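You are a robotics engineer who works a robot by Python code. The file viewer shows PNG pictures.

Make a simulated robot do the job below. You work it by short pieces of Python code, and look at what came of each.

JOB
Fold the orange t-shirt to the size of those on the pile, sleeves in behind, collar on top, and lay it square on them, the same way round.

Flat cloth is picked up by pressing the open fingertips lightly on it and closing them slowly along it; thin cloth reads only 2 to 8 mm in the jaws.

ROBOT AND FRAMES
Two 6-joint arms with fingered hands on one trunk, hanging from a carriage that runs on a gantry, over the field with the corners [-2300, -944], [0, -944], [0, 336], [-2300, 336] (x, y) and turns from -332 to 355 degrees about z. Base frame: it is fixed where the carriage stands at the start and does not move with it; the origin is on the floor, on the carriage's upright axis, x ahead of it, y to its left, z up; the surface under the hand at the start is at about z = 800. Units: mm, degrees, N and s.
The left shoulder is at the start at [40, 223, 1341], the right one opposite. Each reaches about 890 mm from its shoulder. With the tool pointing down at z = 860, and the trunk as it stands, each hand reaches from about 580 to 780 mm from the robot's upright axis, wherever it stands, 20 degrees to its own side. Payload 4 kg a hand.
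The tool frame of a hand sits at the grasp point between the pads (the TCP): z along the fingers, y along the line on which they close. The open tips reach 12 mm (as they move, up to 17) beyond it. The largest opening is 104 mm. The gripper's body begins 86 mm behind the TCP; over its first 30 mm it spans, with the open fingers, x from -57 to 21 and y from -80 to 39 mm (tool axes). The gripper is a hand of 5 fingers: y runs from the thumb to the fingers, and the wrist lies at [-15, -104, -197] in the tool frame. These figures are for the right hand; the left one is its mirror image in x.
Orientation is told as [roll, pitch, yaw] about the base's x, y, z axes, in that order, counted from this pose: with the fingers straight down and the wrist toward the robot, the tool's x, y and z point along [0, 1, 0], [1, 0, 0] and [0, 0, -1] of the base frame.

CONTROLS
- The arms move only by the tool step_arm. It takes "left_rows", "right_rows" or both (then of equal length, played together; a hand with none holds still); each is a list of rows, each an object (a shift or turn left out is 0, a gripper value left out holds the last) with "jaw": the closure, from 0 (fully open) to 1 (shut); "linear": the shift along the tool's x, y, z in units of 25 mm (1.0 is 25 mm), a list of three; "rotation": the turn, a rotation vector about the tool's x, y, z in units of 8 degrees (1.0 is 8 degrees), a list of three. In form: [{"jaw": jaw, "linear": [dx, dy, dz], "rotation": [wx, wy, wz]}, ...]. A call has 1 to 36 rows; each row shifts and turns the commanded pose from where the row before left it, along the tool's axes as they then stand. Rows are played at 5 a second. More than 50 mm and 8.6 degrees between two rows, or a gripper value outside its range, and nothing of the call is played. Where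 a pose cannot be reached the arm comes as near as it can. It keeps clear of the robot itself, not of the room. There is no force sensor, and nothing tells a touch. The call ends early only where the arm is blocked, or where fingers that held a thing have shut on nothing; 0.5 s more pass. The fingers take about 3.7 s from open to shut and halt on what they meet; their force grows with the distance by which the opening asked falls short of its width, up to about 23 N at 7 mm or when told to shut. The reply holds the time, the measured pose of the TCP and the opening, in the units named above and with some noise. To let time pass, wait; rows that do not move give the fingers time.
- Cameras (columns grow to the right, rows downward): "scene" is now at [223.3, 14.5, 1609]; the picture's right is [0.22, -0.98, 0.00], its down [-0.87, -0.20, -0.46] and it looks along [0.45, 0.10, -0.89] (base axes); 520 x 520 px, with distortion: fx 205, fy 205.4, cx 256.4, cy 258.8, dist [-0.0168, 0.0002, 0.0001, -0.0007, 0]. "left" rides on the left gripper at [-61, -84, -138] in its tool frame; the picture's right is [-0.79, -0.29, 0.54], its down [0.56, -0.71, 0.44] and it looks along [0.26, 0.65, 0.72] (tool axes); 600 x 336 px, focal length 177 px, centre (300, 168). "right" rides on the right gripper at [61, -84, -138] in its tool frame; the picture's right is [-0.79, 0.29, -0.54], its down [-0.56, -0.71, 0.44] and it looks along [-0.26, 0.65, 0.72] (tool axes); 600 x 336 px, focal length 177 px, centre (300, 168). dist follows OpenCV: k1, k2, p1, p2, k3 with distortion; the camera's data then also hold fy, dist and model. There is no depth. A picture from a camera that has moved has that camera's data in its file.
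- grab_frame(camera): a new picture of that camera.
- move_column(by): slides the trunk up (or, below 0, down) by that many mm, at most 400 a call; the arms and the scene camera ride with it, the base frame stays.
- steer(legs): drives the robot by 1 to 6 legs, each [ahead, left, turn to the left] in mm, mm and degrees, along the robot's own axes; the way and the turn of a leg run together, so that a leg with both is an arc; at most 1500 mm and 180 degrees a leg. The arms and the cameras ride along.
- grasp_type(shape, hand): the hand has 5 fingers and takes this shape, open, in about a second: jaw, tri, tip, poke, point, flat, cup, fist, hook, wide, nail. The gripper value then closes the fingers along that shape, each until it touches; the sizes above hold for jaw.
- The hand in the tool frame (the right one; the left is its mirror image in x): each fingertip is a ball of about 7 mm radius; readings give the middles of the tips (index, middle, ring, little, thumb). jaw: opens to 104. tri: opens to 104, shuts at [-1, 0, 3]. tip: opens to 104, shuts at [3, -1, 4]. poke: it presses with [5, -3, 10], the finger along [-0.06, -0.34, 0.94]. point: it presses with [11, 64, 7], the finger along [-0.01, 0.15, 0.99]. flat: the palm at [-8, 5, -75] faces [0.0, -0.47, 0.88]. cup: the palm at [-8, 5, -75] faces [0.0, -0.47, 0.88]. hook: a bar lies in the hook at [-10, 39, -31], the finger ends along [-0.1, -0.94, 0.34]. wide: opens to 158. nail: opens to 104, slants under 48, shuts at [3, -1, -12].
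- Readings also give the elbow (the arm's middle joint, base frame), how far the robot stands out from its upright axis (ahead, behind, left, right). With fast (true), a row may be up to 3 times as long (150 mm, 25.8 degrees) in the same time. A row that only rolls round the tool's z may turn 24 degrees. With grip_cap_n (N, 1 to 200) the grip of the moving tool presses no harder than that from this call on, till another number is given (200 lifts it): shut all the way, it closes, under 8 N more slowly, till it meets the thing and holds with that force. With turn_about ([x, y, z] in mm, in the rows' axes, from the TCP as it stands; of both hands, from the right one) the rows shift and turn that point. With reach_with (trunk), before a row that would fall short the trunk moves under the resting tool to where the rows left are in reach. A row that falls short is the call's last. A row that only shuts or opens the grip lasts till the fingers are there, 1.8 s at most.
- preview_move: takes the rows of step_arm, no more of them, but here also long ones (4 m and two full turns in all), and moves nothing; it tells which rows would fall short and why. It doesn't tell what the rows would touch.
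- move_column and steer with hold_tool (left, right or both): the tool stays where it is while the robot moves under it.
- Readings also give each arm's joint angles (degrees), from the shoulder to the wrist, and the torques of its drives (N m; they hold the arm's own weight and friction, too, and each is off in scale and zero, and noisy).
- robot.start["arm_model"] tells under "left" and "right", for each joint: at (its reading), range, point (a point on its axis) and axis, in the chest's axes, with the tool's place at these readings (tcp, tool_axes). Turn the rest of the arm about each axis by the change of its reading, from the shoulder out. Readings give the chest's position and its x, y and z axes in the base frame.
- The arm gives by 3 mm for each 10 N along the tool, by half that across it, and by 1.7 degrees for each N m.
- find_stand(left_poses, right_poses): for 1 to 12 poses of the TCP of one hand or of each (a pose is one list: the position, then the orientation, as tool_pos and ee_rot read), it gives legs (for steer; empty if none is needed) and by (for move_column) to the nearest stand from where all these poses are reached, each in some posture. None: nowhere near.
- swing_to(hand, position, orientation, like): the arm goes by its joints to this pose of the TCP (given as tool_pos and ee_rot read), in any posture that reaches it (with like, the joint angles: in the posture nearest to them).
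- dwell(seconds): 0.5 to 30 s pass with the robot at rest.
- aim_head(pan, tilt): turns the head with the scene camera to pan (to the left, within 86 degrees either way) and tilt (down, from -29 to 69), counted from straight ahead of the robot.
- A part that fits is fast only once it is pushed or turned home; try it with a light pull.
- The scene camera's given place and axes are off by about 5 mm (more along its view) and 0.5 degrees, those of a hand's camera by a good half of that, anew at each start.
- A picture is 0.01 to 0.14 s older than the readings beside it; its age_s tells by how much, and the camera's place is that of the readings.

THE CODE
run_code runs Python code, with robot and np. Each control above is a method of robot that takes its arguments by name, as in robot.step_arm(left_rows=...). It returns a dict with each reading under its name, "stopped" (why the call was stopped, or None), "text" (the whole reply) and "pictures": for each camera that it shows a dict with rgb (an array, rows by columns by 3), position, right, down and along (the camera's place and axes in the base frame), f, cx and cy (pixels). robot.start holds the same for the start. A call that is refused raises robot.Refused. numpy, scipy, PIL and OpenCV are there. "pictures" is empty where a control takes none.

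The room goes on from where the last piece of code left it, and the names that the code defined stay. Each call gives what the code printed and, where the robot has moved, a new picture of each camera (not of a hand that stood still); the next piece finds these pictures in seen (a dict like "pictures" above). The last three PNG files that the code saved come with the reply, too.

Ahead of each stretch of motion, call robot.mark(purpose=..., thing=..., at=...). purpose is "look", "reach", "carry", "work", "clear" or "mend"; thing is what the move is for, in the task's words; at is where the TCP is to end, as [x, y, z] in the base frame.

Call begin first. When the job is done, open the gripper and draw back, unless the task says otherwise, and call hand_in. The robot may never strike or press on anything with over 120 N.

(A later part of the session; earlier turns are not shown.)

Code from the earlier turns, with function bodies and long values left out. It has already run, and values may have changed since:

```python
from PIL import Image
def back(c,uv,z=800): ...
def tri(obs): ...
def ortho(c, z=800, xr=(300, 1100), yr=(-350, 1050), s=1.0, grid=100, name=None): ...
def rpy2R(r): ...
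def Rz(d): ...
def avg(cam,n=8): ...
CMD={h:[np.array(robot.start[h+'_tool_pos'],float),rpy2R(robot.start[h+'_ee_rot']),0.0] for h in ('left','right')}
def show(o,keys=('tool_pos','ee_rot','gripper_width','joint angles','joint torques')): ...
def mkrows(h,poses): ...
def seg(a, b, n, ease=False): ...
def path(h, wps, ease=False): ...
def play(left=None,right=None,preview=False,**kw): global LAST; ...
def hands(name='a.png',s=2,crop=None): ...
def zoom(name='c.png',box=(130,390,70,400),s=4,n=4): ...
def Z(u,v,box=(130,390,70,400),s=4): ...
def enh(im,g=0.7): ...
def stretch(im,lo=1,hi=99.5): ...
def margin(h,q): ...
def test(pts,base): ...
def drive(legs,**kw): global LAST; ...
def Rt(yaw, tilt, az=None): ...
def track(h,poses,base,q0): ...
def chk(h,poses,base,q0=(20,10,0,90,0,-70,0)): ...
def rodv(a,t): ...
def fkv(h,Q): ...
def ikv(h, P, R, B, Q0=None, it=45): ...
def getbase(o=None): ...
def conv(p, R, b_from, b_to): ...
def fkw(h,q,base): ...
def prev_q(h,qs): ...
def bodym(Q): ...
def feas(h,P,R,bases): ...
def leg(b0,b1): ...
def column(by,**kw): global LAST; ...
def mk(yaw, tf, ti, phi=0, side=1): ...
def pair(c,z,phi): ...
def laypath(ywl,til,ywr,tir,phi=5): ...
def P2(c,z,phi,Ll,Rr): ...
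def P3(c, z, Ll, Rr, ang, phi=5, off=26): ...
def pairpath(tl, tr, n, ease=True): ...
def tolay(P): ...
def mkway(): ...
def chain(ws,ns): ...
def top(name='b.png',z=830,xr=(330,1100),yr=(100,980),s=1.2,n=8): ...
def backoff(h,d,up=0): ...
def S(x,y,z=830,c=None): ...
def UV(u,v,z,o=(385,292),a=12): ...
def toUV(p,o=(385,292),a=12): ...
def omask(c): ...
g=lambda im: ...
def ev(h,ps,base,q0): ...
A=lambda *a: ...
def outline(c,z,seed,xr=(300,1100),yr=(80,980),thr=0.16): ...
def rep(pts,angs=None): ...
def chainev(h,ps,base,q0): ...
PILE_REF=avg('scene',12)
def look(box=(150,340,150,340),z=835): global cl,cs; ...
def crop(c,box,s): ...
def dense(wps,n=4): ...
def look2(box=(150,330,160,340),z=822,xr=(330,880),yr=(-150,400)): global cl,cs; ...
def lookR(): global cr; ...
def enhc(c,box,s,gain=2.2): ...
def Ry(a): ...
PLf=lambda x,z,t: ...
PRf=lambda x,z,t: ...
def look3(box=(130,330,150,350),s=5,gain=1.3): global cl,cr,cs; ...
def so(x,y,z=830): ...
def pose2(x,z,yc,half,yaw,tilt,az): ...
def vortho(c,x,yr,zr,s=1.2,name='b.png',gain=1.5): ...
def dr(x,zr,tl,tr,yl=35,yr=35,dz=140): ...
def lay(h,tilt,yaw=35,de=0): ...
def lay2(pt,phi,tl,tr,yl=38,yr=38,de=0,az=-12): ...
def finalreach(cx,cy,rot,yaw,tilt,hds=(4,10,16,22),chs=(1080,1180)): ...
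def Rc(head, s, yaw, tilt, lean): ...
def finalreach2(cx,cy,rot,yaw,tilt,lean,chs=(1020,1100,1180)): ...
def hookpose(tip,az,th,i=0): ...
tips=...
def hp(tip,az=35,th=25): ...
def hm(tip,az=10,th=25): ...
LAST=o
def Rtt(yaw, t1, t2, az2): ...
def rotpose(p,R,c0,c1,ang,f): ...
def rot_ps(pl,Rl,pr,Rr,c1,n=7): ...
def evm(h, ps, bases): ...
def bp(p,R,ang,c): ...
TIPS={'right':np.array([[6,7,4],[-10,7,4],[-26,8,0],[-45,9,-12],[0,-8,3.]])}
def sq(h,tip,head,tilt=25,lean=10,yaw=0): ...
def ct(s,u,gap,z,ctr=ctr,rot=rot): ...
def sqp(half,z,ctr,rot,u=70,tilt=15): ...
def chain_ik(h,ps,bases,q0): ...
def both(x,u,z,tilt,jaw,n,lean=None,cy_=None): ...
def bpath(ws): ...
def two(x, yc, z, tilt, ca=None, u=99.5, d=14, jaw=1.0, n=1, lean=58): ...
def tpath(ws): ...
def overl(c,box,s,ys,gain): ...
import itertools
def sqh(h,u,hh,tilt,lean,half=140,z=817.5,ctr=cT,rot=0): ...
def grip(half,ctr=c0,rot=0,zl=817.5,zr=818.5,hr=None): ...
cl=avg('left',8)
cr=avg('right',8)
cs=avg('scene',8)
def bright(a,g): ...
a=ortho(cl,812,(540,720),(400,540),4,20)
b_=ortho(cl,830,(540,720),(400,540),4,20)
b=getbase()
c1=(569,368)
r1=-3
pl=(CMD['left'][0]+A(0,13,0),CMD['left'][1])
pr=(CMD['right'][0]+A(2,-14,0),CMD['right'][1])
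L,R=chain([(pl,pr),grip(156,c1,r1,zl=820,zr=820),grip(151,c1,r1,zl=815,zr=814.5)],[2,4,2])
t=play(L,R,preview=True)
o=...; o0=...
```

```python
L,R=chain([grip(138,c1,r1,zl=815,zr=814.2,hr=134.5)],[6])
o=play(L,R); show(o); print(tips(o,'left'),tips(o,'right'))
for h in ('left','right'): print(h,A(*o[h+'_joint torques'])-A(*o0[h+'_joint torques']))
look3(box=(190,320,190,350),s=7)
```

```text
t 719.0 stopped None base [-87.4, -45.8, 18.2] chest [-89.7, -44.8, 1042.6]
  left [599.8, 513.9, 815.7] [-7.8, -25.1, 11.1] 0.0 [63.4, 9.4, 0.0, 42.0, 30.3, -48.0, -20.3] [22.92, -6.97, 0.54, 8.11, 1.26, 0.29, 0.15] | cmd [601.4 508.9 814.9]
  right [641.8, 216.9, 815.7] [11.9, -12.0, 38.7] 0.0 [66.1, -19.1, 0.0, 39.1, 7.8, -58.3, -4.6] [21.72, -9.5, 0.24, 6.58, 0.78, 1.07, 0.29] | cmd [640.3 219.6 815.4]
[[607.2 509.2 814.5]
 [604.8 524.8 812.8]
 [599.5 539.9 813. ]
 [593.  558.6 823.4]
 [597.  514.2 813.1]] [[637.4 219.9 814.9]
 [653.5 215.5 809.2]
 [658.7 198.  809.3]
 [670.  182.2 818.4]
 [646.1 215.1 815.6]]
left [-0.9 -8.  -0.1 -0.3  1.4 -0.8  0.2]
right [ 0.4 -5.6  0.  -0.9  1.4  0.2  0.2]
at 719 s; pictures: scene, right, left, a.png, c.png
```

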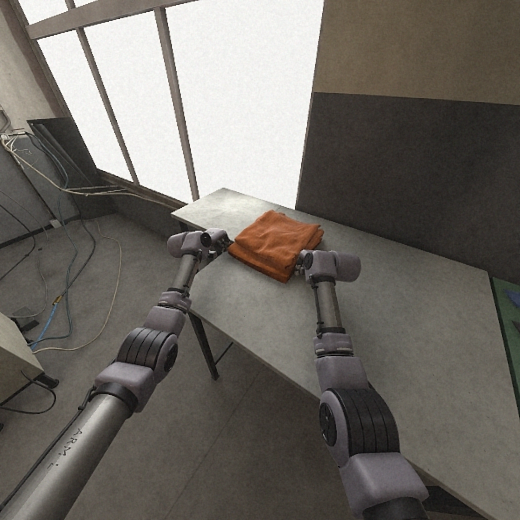

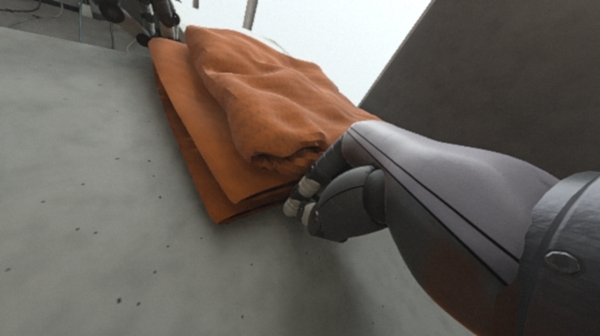

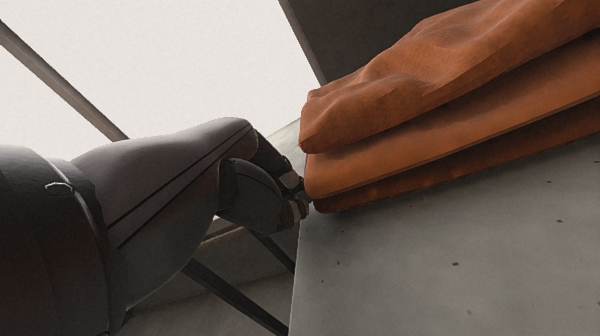

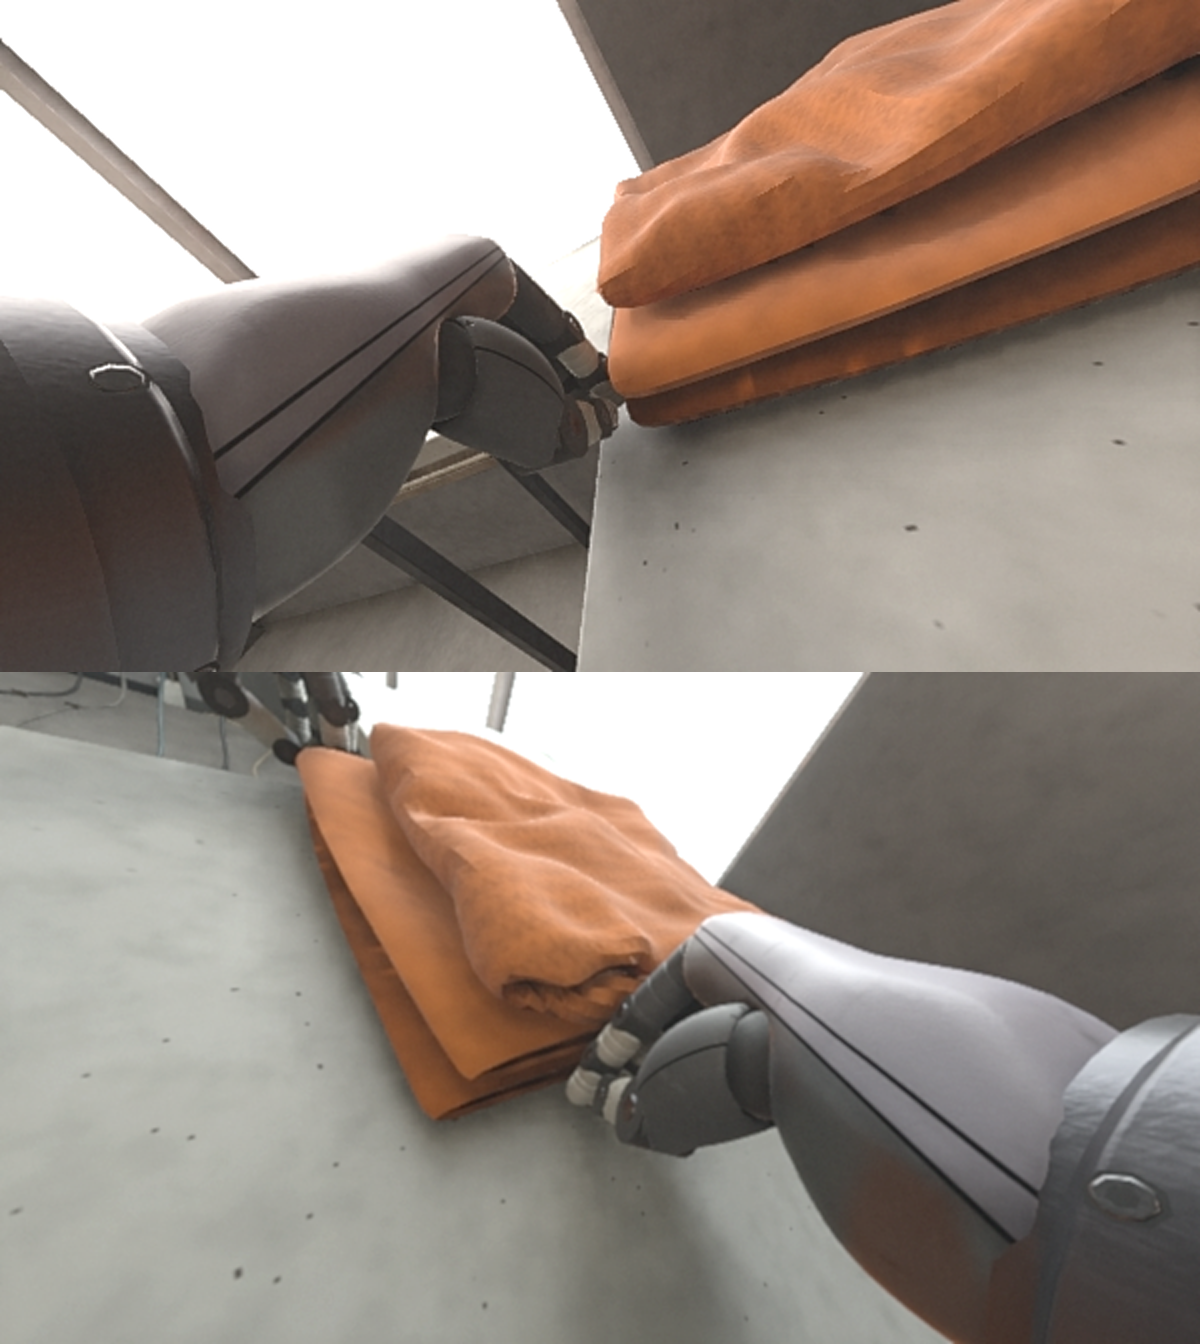

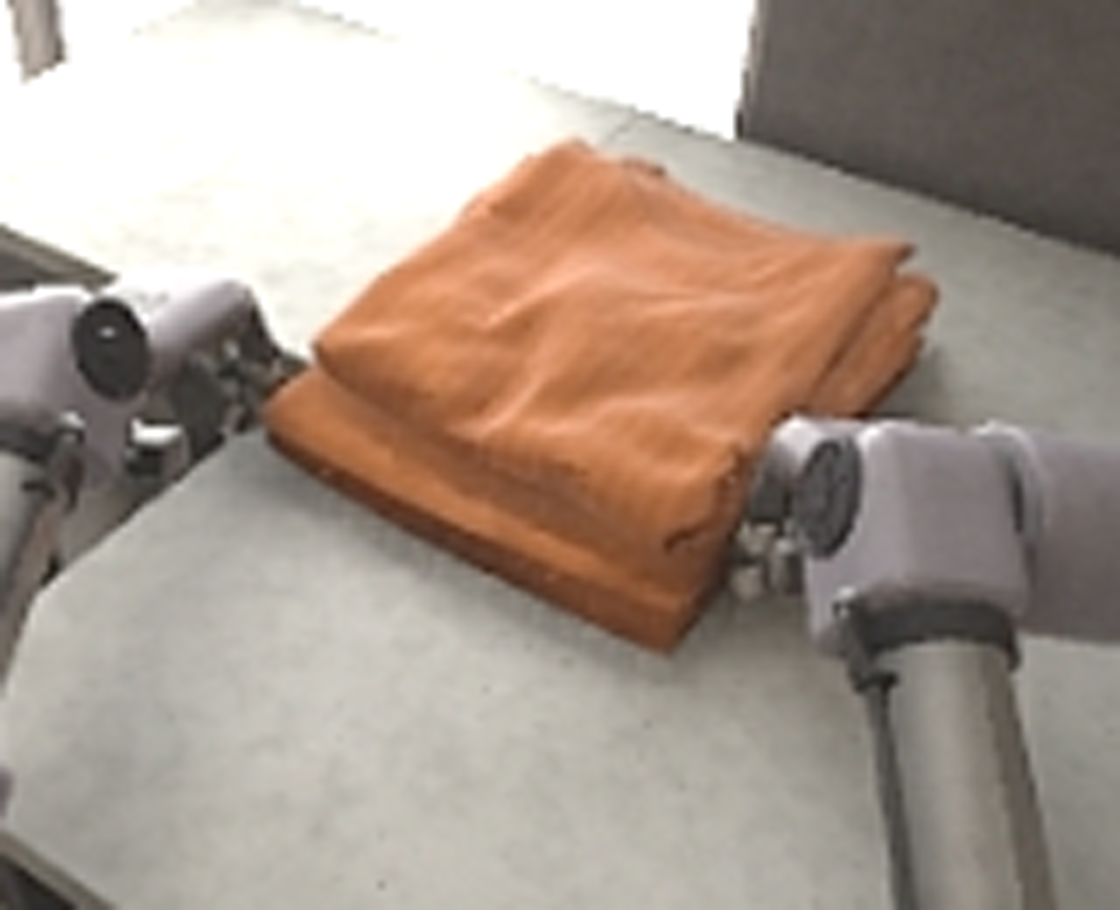

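```python
robot.mark(purpose='carry',thing='pile of folded shirts with the orange t-shirt, back to its place',at=[684,600,816])
imgG={'left':cl,'right':cr}
b=getbase(); o=drive([leg(b,(-7,35,b[2],b[3]))]); show(o); print(tips(o,'left')[0],tips(o,'right')[0])
look3(box=(190,320,190,350),s=7)
```

```text
t 722.7 stopped None base [-5.6, 33.3, 18.2] chest [-8.0, 33.2, 1042.5]
  left [681.6, 591.2, 816.4] [-7.8, -25.1, 11.1] 0.0 [63.4, 9.3, 0.0, 42.1, 30.2, -48.1, -20.3] [22.27, -4.8, 0.58, 8.06, 0.87, 0.42, 0.04] | cmd [681.6 591.2 816.4]
  right [722.7, 296.2, 816.4] [11.9, -12.0, 38.9] 0.0 [66.2, -19.1, 0.0, 39.1, 7.8, -58.4, -4.6] [21.49, -7.98, 0.21, 7.16, 0.68, 1.48, 0.24] | cmd [722.7 296.2 816.4]
[689.  586.5 815.2] [715.9 297.3 814.9]
at 723 s; pictures: scene, right, left, a.png, c.png
```

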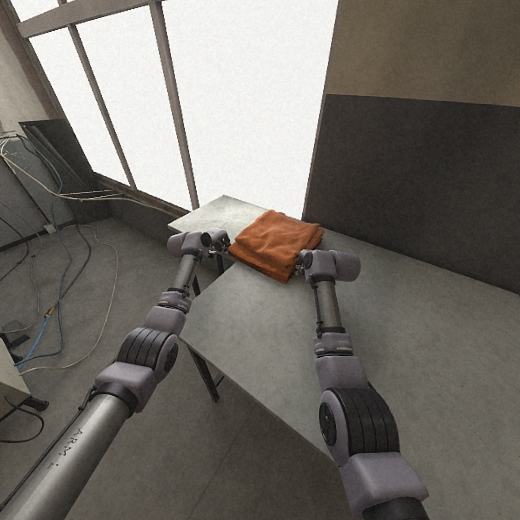

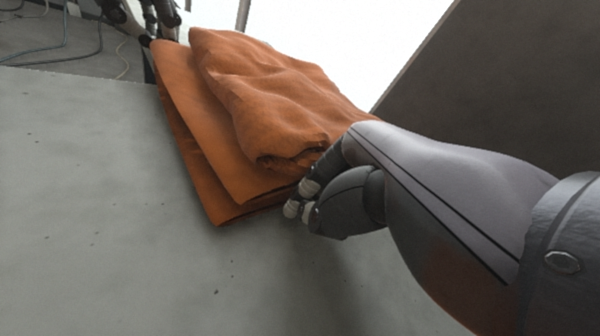

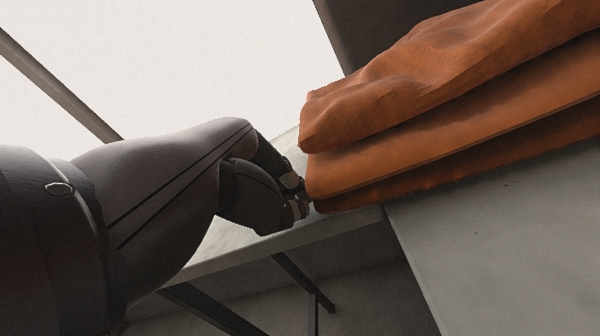

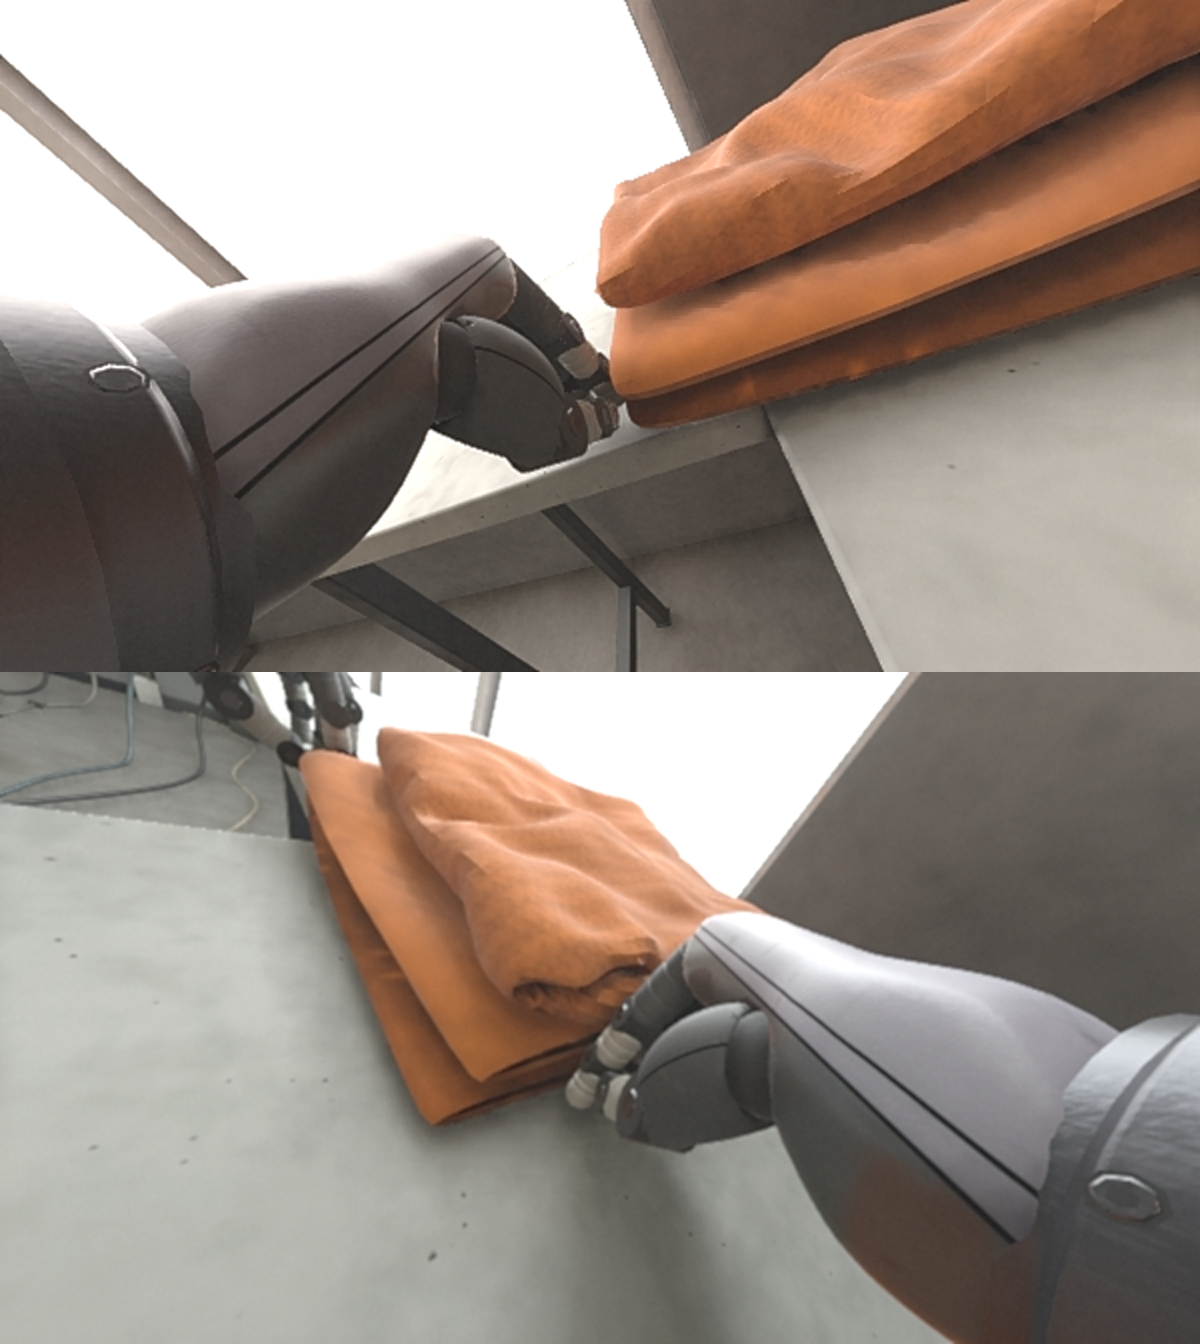

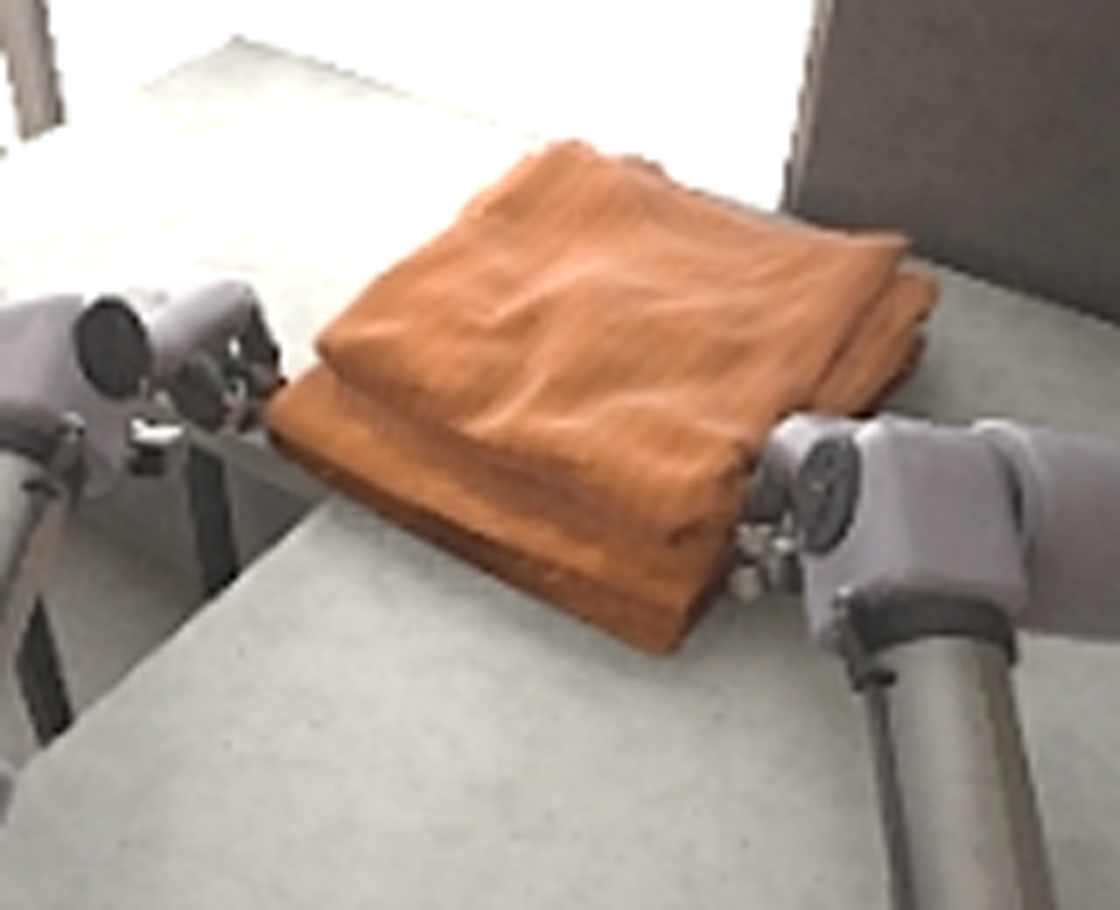

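```python
robot.mark(purpose='carry',thing='pile of folded shirts with the orange t-shirt, back to its place',at=[686,889,816])
b=getbase(); o=drive([leg(b,(-5,185,b[2],b[3]))]); show(o); print(tips(o,'left')[0],tips(o,'right')[0])
look3(box=(190,320,190,350),s=7)
```

```text
t 728.5 stopped None base [-4.9, 184.8, 18.6] chest [-5.2, 183.9, 1042.6]
  left [682.7, 743.8, 816.9] [-7.9, -25.2, 11.3] 0.0 [63.4, 9.3, 0.0, 42.3, 30.3, -48.1, -20.2] [22.28, -4.32, 0.9, 7.33, 0.71, 0.29, 0.05] | cmd [682.7 743.8 816.9]
  right [724.9, 449.3, 816.7] [11.9, -12.0, 39.0] 0.0 [66.2, -19.1, 0.0, 39.0, 7.8, -58.3, -4.6] [21.08, -7.86, 0.25, 7.05, 0.72, 1.18, 0.24] | cmd [724.9 449.3 816.7]
[690.1 738.6 815.9] [719.7 451.2 816.4]
at 729 s; pictures: scene, right, left, a.png, c.png
```

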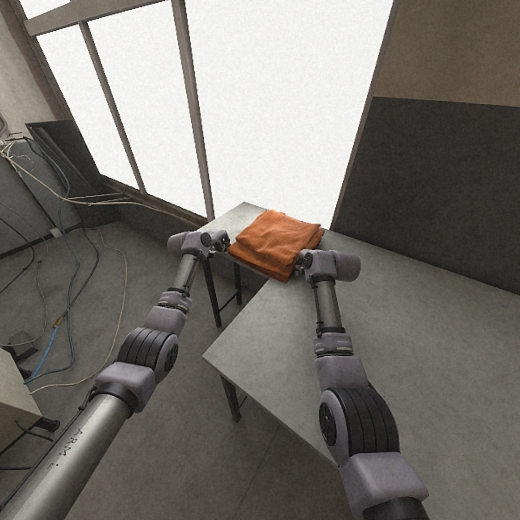

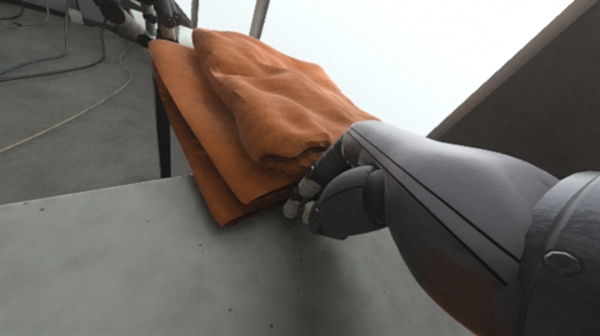

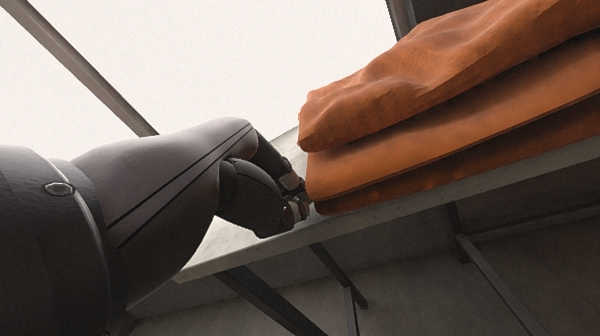

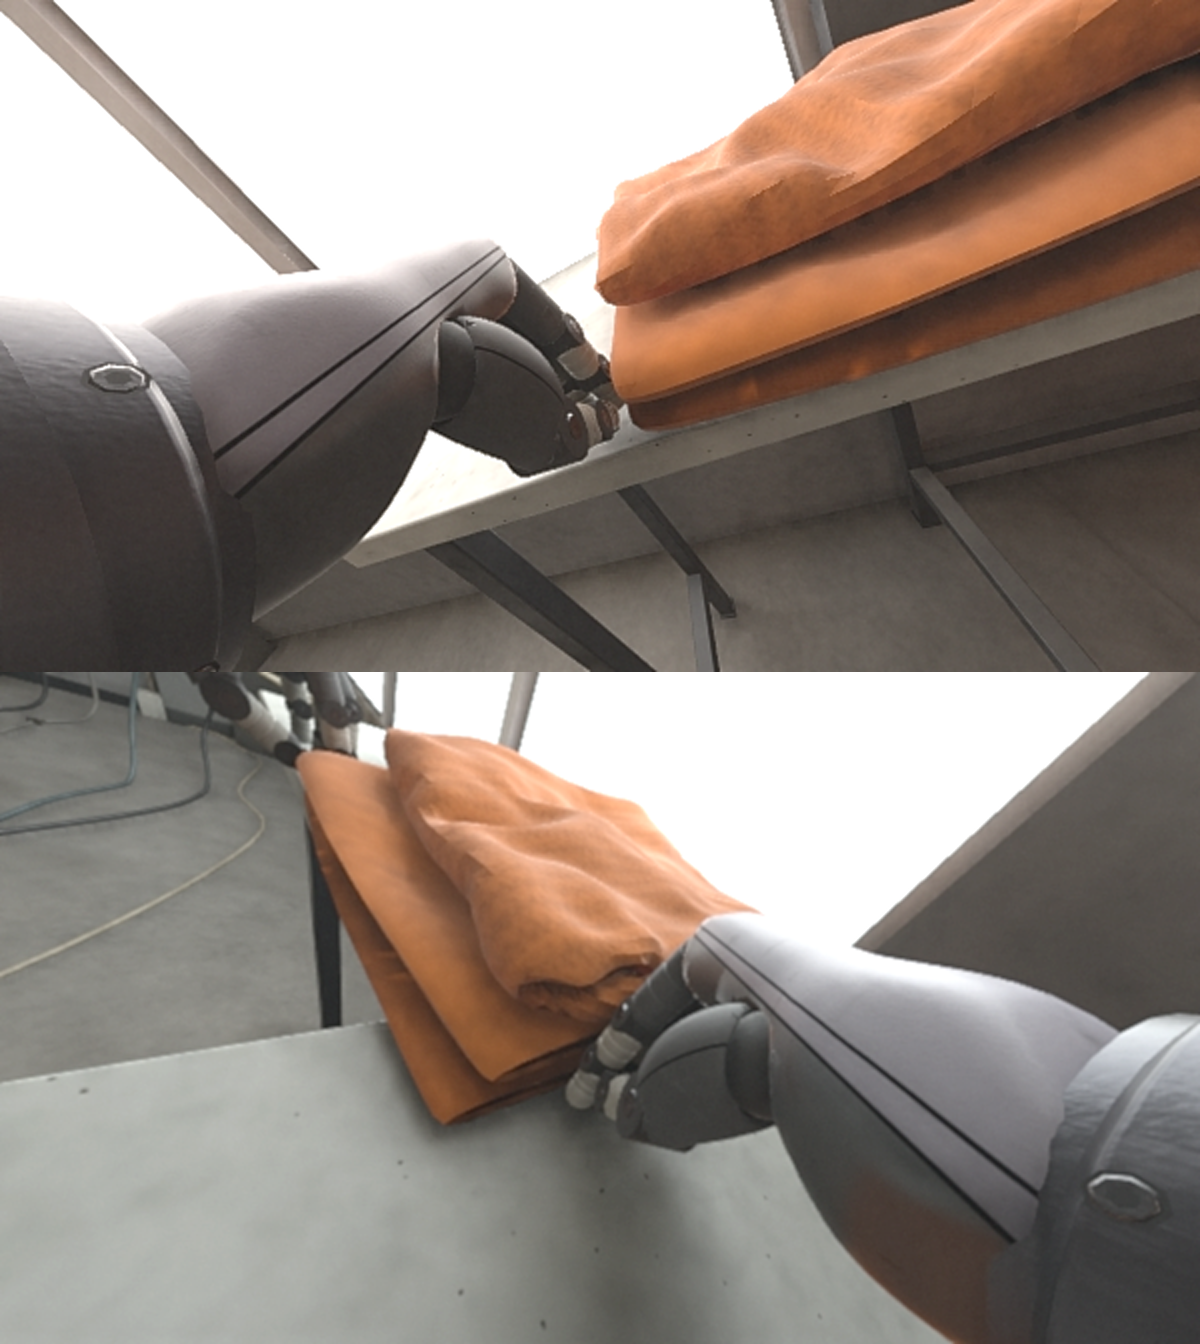

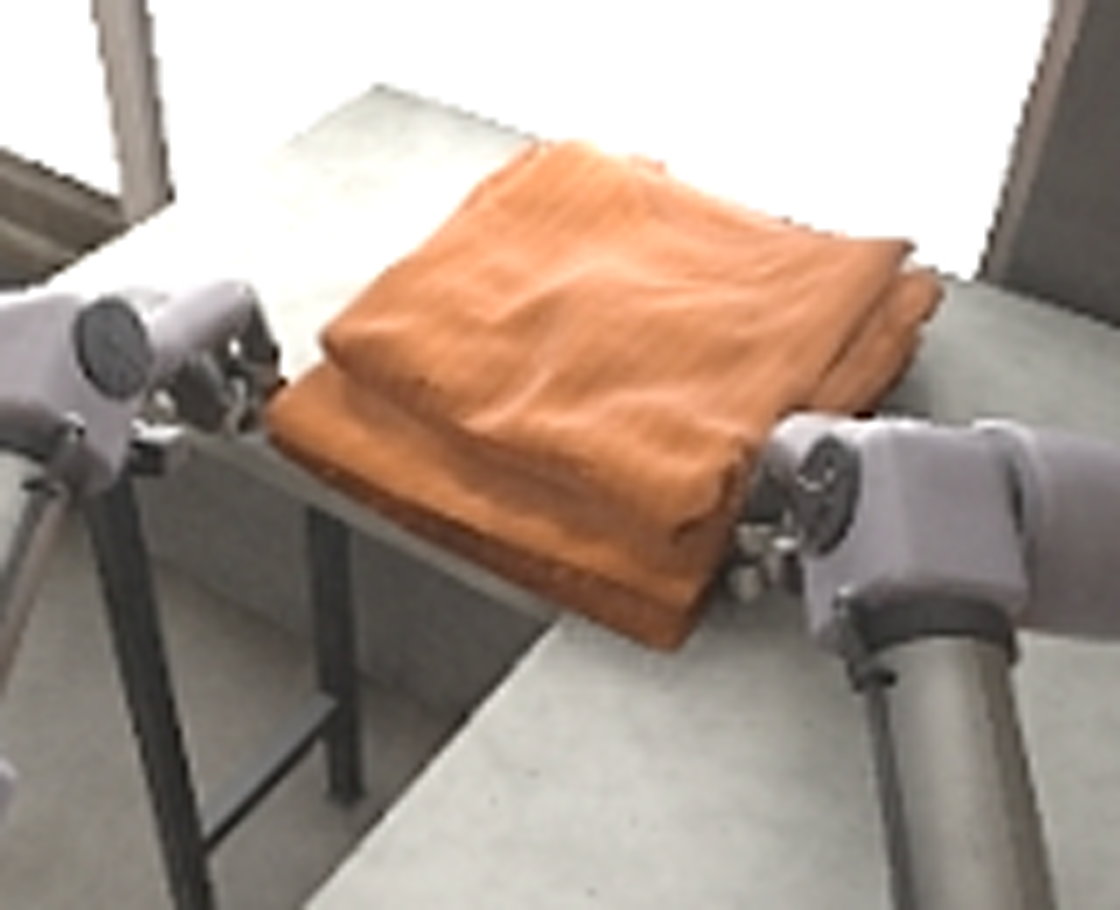

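```python
a=ortho(cr,812,(610,790),(420,780),3,20); b_=ortho(cr,830,(610,790),(420,780),3,20)
Image.fromarray(np.vstack([bright(a,1.5),bright(b_,1.5)])).save('a.png')
ortho(cs,835,(600,1080),(400,850),2,50,'b.png')
```

```text
at 729 s; pictures: a.png, b.png
```

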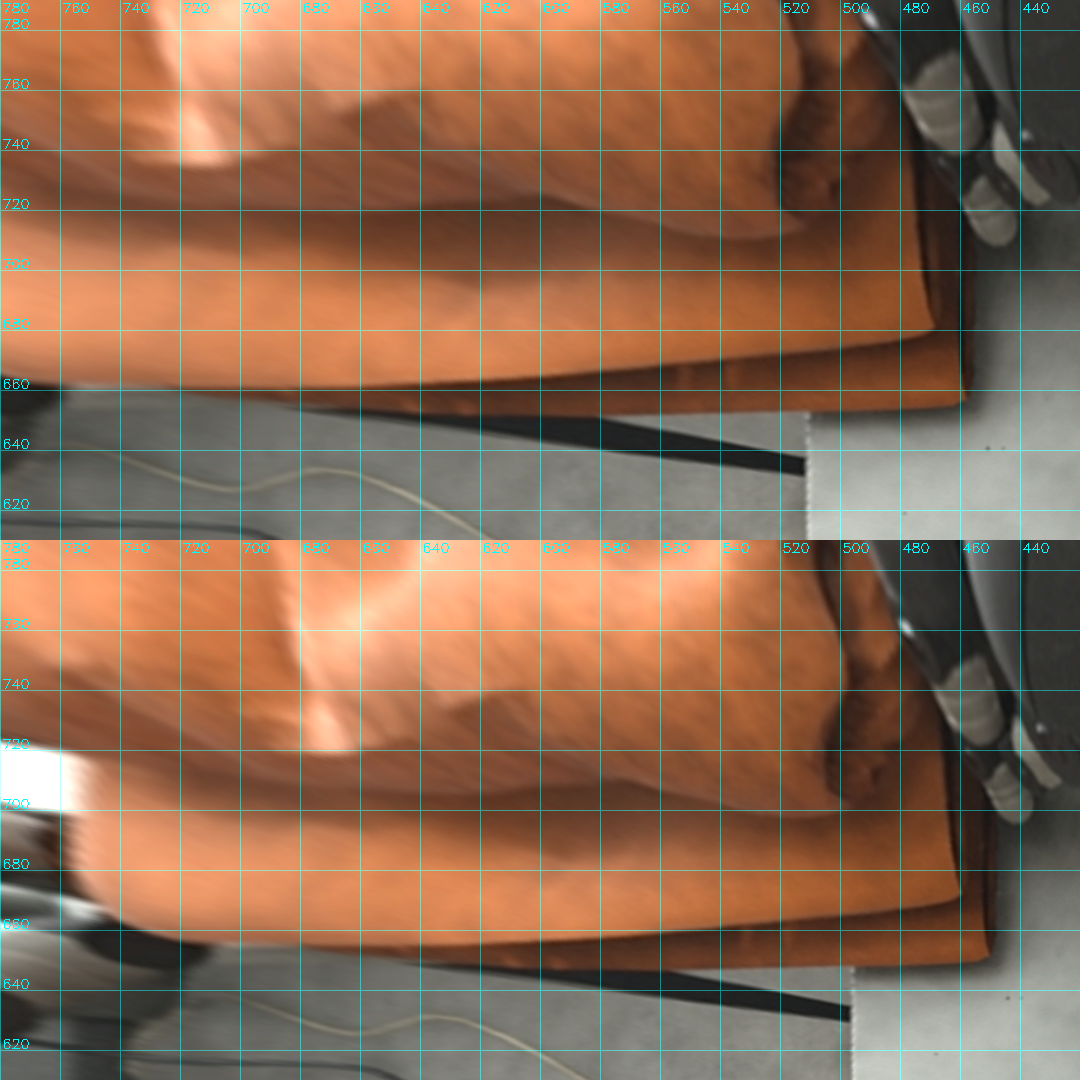

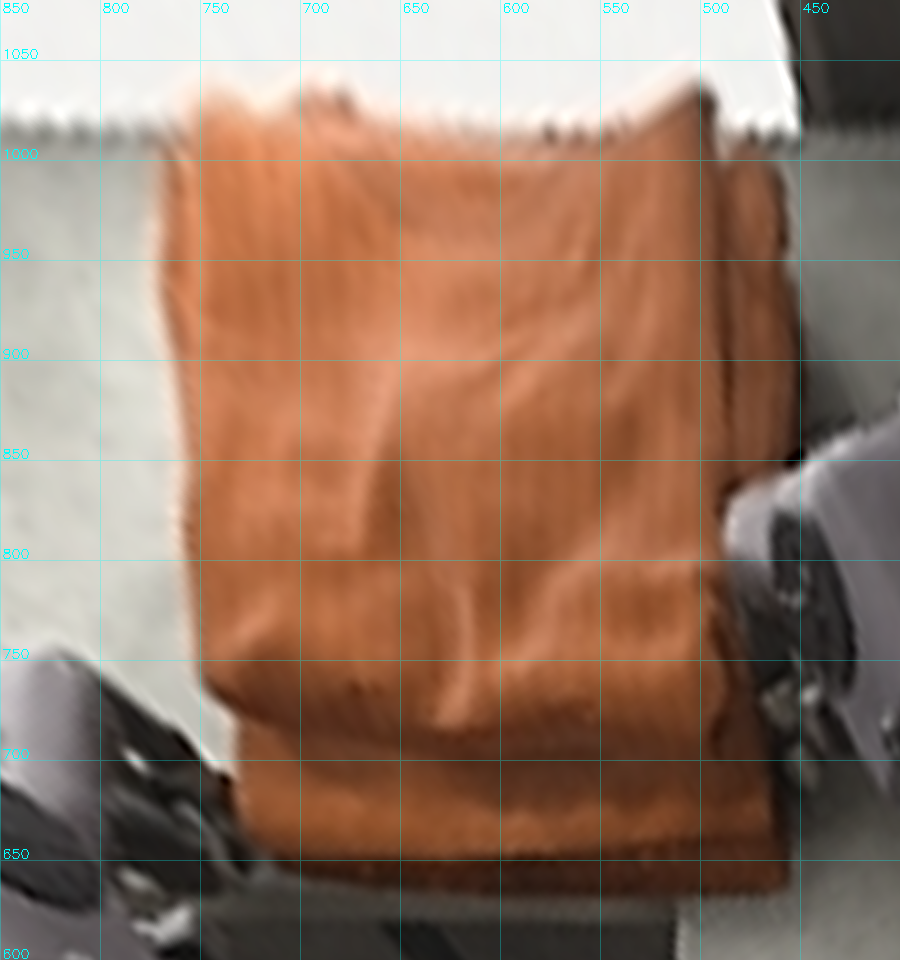

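```python
cl=avg('left',8); cr=avg('right',8); cs=avg('scene',12)
Image.fromarray(enhc(cl,(60,230,270,500),5,1.3)).save('a.png')
Image.fromarray(enhc(cr,(10,240,130,390),5,1.3)).save('b.png')
Image.fromarray(enhc(cs,(200,290,220,330),10,1.0)).save('c.png')
print(tri([(cl,(603/2,293/2)),(cr,(388/2,(735-672)/2)),(cs,(190+322/7-.5,190+345/7-.5))]))
print(cl['position'],cr['position'],cs['position'])
```

```text
(array([707.5, 720.7, 860. ]), [array([0.8, 0. ]), array([-0.7,  0.5]), array([-0. , -0.4])])
[556.4 676.  911.8] [617.3 402.5 942.6] [ 217.6  283.6 1338.6]
at 731 s; pictures: a.png, b.png, c.png
```

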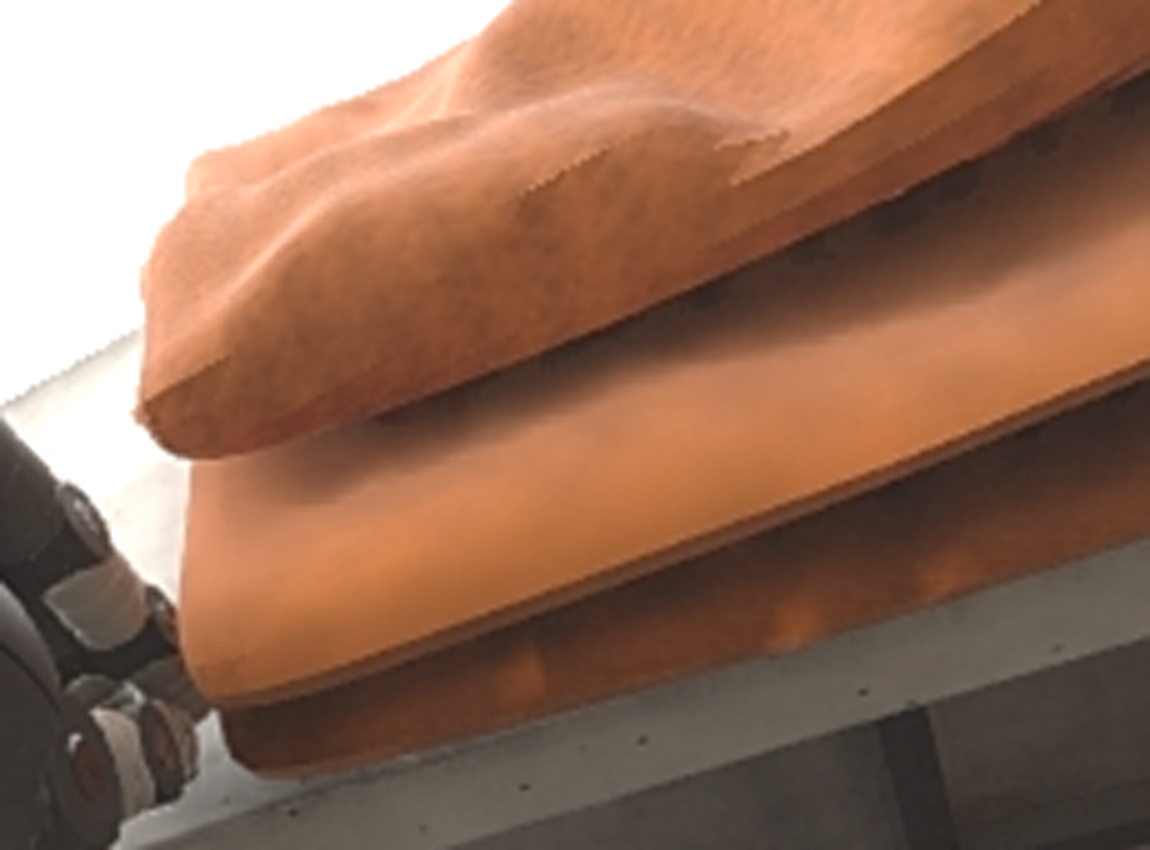

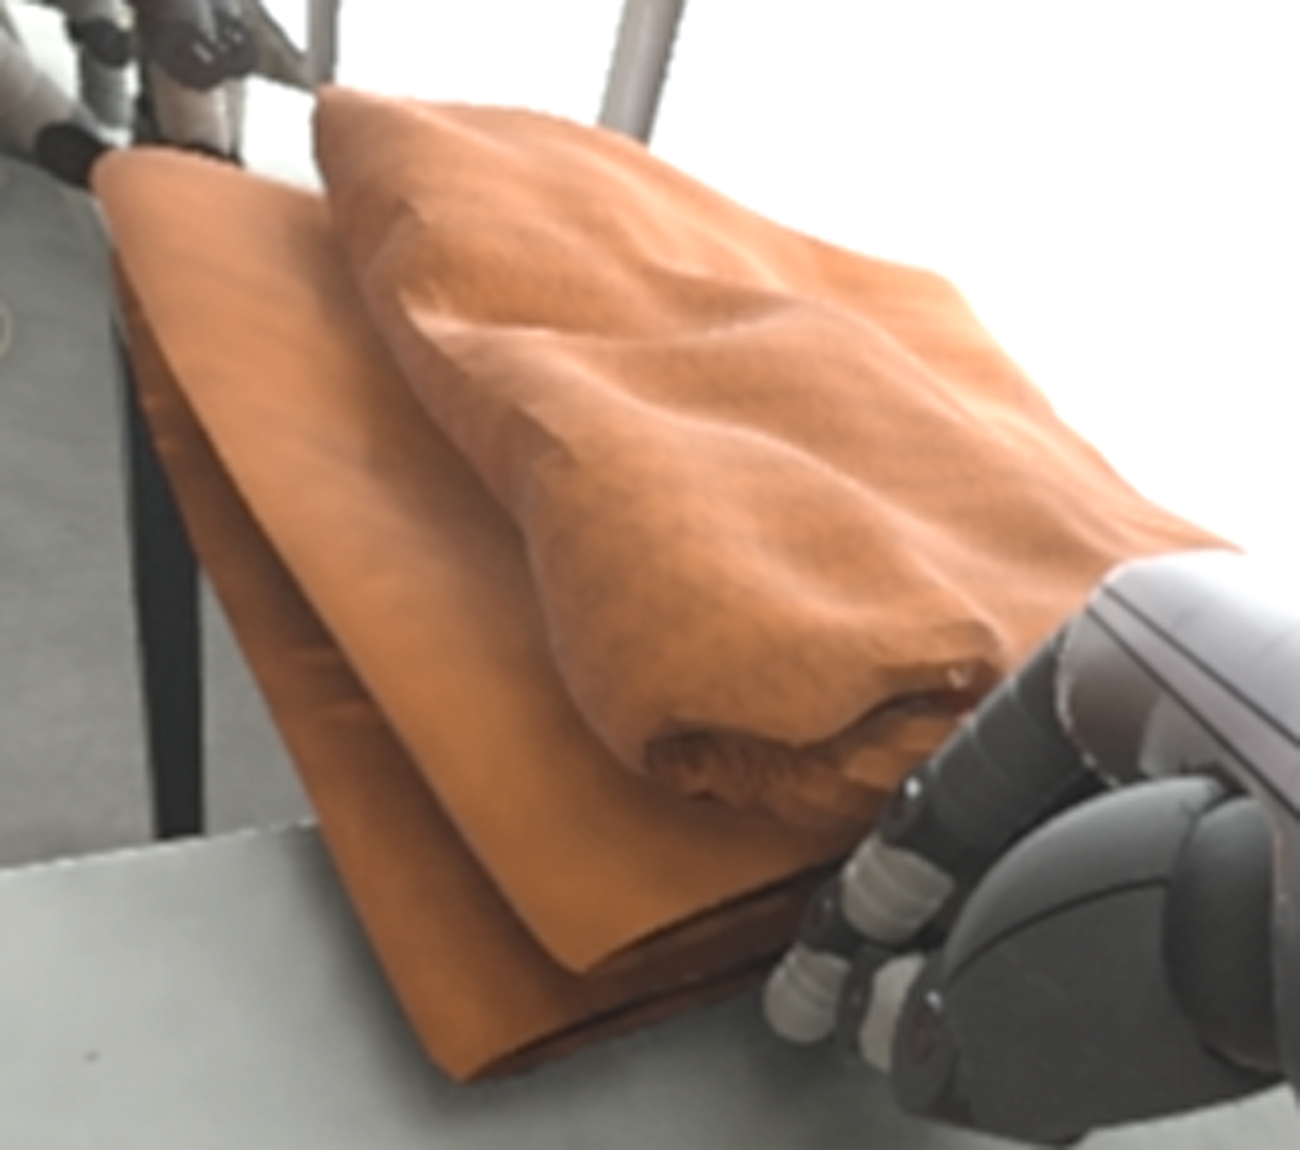

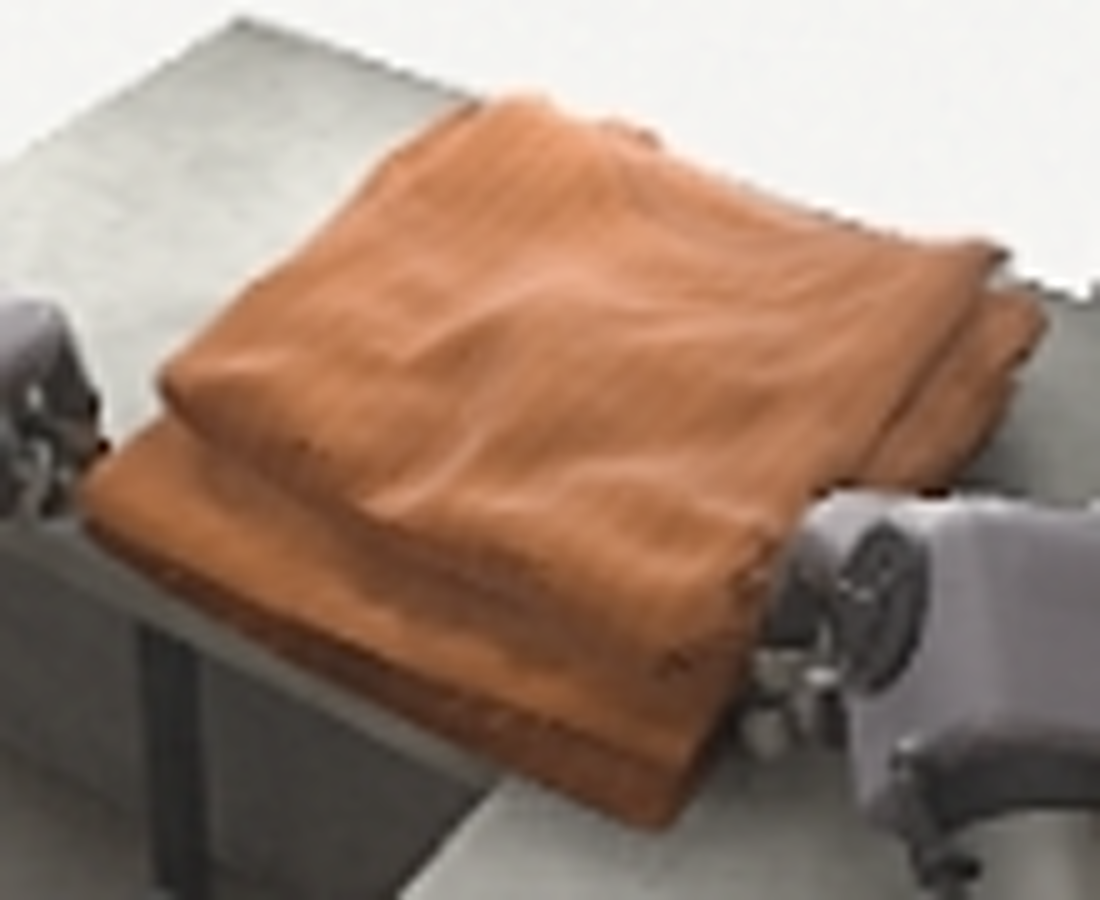

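```python
def cam_at(c,h,pos,rpy):
    P0_=np.array(LAST[h+'_tool_pos']);Ra=rpy2R(LAST[h+'_ee_rot']);Rb=rpy2R(rpy);T_=Rb@Ra.T
    d=dict(c); d['position']=np.array(pos)+T_@(np.array(c['position'])-P0_)
    for k in ('right','down','along'): d[k]=T_@np.array(c[k])
    return d
clA=cam_at(cl,'left',(400.4,487,817.9),(-7.7,-25,8)); crA=cam_at(cr,'right',(433.8,187.8,818.3),(19.9,-15,38.1))
f=lambda x,y:(x/2-.25,(y-672 if y>672 else y)/2-.25)
def rep(cl_,cr_,fc,prc,plc,rt):
    Fc=tri([(cl_,f(*fc[0])),(cr_,f(*fc[1]))])[0]; Pl=tri([(cl_,f(*plc[0])),(cr_,f(*plc[1]))])[0]; Pr=back(cr_,f(*prc),827); Rt_=back(cr_,f(*rt),850)
    d=Pl-Pr; ang=np.degrees(np.arctan2(-d[0],d[1])); print('plate',Pl,Pr,'ang',round(ang,1))
    for n,p in (('left fold',Fc),('right tip',Rt_)): print(n,p,Rz(-ang)@(p-(Pl+Pr)/2))
rep(clA,crA,((602,297),(385,790)),(510,1072),((620,372),(350,822)),(508,992))
rep(cl,cr,((603,293),(388,735)),(493,1080),((616,392),(298,757)),(520,995))
```

```text
plate [392.4 467.4 836.5] [394.1 202.  827. ] ang 0.4
left fold [415.2 462.4 863.2] [ 22.8 127.5  31.5]
right tip [400.7 224.9 850. ] [   6.8 -109.9   18.3]
plate [660.2 723.5 835.3] [674.4 461.3 827. ] ang 3.1
left fold [708.2 721.7 860.7] [ 47.9 126.9  29.5]
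right tip [689. 481. 850.] [  15.7 -112.4   18.8]
at 731 s; pictures: none, as the robot has not moved
```

```python
b=getbase()
for hd in (16.6,17.3,18):
    bE=(-3,333,hd,b[3]); 
    mid=conv(A(653,595,0),np.eye(3),b,bE)[0]
    for tg in ((668,754),(671,757),(666,750)):
        d=A(tg[0]-mid[0],tg[1]-mid[1],0); out=[]
        for h,s in (('left',1),('right',-1)):
            p,R_=conv(CMD[h][0],CMD[h][1],b,bE)
            m,Q,_=ev(h,[(p+d+A(0,-s*4,0),R_)],bE,LAST[h+'_joint angles']); out.append((m.round(1),Q[0,[1,3]].round(0)))
        print(hd,mid[:2].round(0),d[:2].round(0),out)
# reach for the left press at home
bases=[(-3,333,hd,ch) for hd in (-15,-5,5,15) for ch in (1042,1100)]
cfg=list(itertools.product((10,25),(15,25,35),(15,25)))
ML=evm('left',[sq('left',(780,897,847),*c) for c in cfg],bases)[0]
for b_,m in zip(bases,ML): print(b_[2:],[(c,round(float(x))) for c,x in zip(cfg,m) if x>10])
```

```text
16.6 [669. 721.] [-1. 33.] [(array([27.1]), array([12., 29.])), (array([2.]), array([-21.,  14.]))]
16.6 [669. 721.] [ 2. 36.] [(array([15.]), array([12., 17.])), (array([-40.3]), array([-21.,  12.]))]
16.6 [669. 721.] [-3. 29.] [(array([31.9]), array([11., 34.])), (array([1.9]), array([-21.,  24.]))]
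17.3 [664. 730.] [ 4. 24.] [(array([26.9]), array([11., 29.])), (array([2.9]), array([-20.,  15.]))]
17.3 [664. 730.] [ 7. 27.] [(array([14.9]), array([11., 17.])), (array([-3.1]), array([-20.,  25.]))]
17.3 [664. 730.] [ 2. 20.] [(array([31.7]), array([11., 34.])), (array([2.8]), array([-20.,  24.]))]
18 [659. 738.] [ 9. 16.] [(array([26.6]), array([10., 29.])), (array([3.7]), array([-19.,  15.]))]
18 [659. 738.] [12. 19.] [(array([14.7]), array([10., 17.])), (array([-8.3]), array([-19.,  12.]))]
18 [659. 738.] [ 7. 12.] [(array([31.5]), array([10., 33.])), (array([3.7]), array([-19.,  25.]))]
(-15, 1042) [((10, 15, 15), 33), ((10, 25, 15), 51), ((10, 25, 25), 32), ((10, 35, 15), 59), ((10, 35, 25), 43), ((25, 15, 15), 53), ((25, 15, 25), 50), ((25, 25, 15), 63), ((25, 25, 25), 60), ((25, 35, 15), 67), ((25, 35, 25), 65)]
(-15, 1100) [((10, 15, 15), 21), ((10, 25, 15), 46), ((10, 35, 15), 52), ((10, 35, 25), 25), ((25, 15, 15), 50), ((25, 15, 25), 45), ((25, 25, 15), 59), ((25, 25, 25), 55), ((25, 35, 15), 62), ((25, 35, 25), 59)]
(-5, 1042) [((10, 25, 15), 30), ((10, 35, 15), 45), ((25, 15, 15), 34), ((25, 15, 25), 26), ((25, 25, 15), 50), ((25, 25, 25), 46), ((25, 35, 15), 56), ((25, 35, 25), 54)]
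(-5, 1100) [((10, 35, 15), 35), ((25, 15, 15), 28), ((25, 25, 15), 45), ((25, 25, 25), 39), ((25, 35, 15), 51), ((25, 35, 25), 47)]
(5, 1042) [((25, 25, 15), 23), ((25, 35, 15), 39), ((25, 35, 25), 32)]
(5, 1100) [((25, 35, 15), 30)]
(15, 1042) []
(15, 1100) []
at 731 s; pictures: none, as the robot has not moved
```

```python
b=getbase(); o=drive([leg(b,(-3,333,17.5,b[3]))]); show(o); print(getbase(),tips(o,'left')[0],tips(o,'right')[0])
cl=avg('left',4); cr=avg('right',4); cs=avg('scene',8)
a=ortho(cr,812,(620,800),(560,920),3,20); b_=ortho(cr,830,(620,800),(560,920),3,20)
Image.fromarray(np.vstack([bright(a,1.5),bright(b_,1.5)])).save('a.png')
Image.fromarray(np.hstack([ortho(PILE_REF,835,(600,1080),(540,990),1.6,50),ortho(cs,835,(600,1080),(540,990),1.6,50)])).save('b.png')
```

```text
t 735.1 stopped None base [-0.3, 333.7, 17.3] chest [-3.6, 333.1, 1042.6]
  left [695.1, 879.1, 816.3] [-7.9, -25.1, 10.1] 0.0 [63.4, 9.3, 0.0, 42.2, 30.3, -48.1, -20.3] [22.46, -4.11, 0.8, 7.73, 0.63, 0.6, 0.0] | cmd [695.1 879.1 816.3]
  right [731.5, 584.2, 816.8] [11.9, -12.0, 37.9] 0.0 [66.3, -19.1, 0.0, 39.0, 7.8, -58.3, -4.6] [20.86, -7.5, 0.15, 7.18, 0.73, 1.15, 0.21] | cmd [731.5 584.2 816.8]
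(-3.6, 333.1, 17.427510959438944, 1042.6) [702.4 873.7 815.3] [725.2 585.9 816.6]
at 735 s; pictures: scene, right, left, a.png, b.png
```

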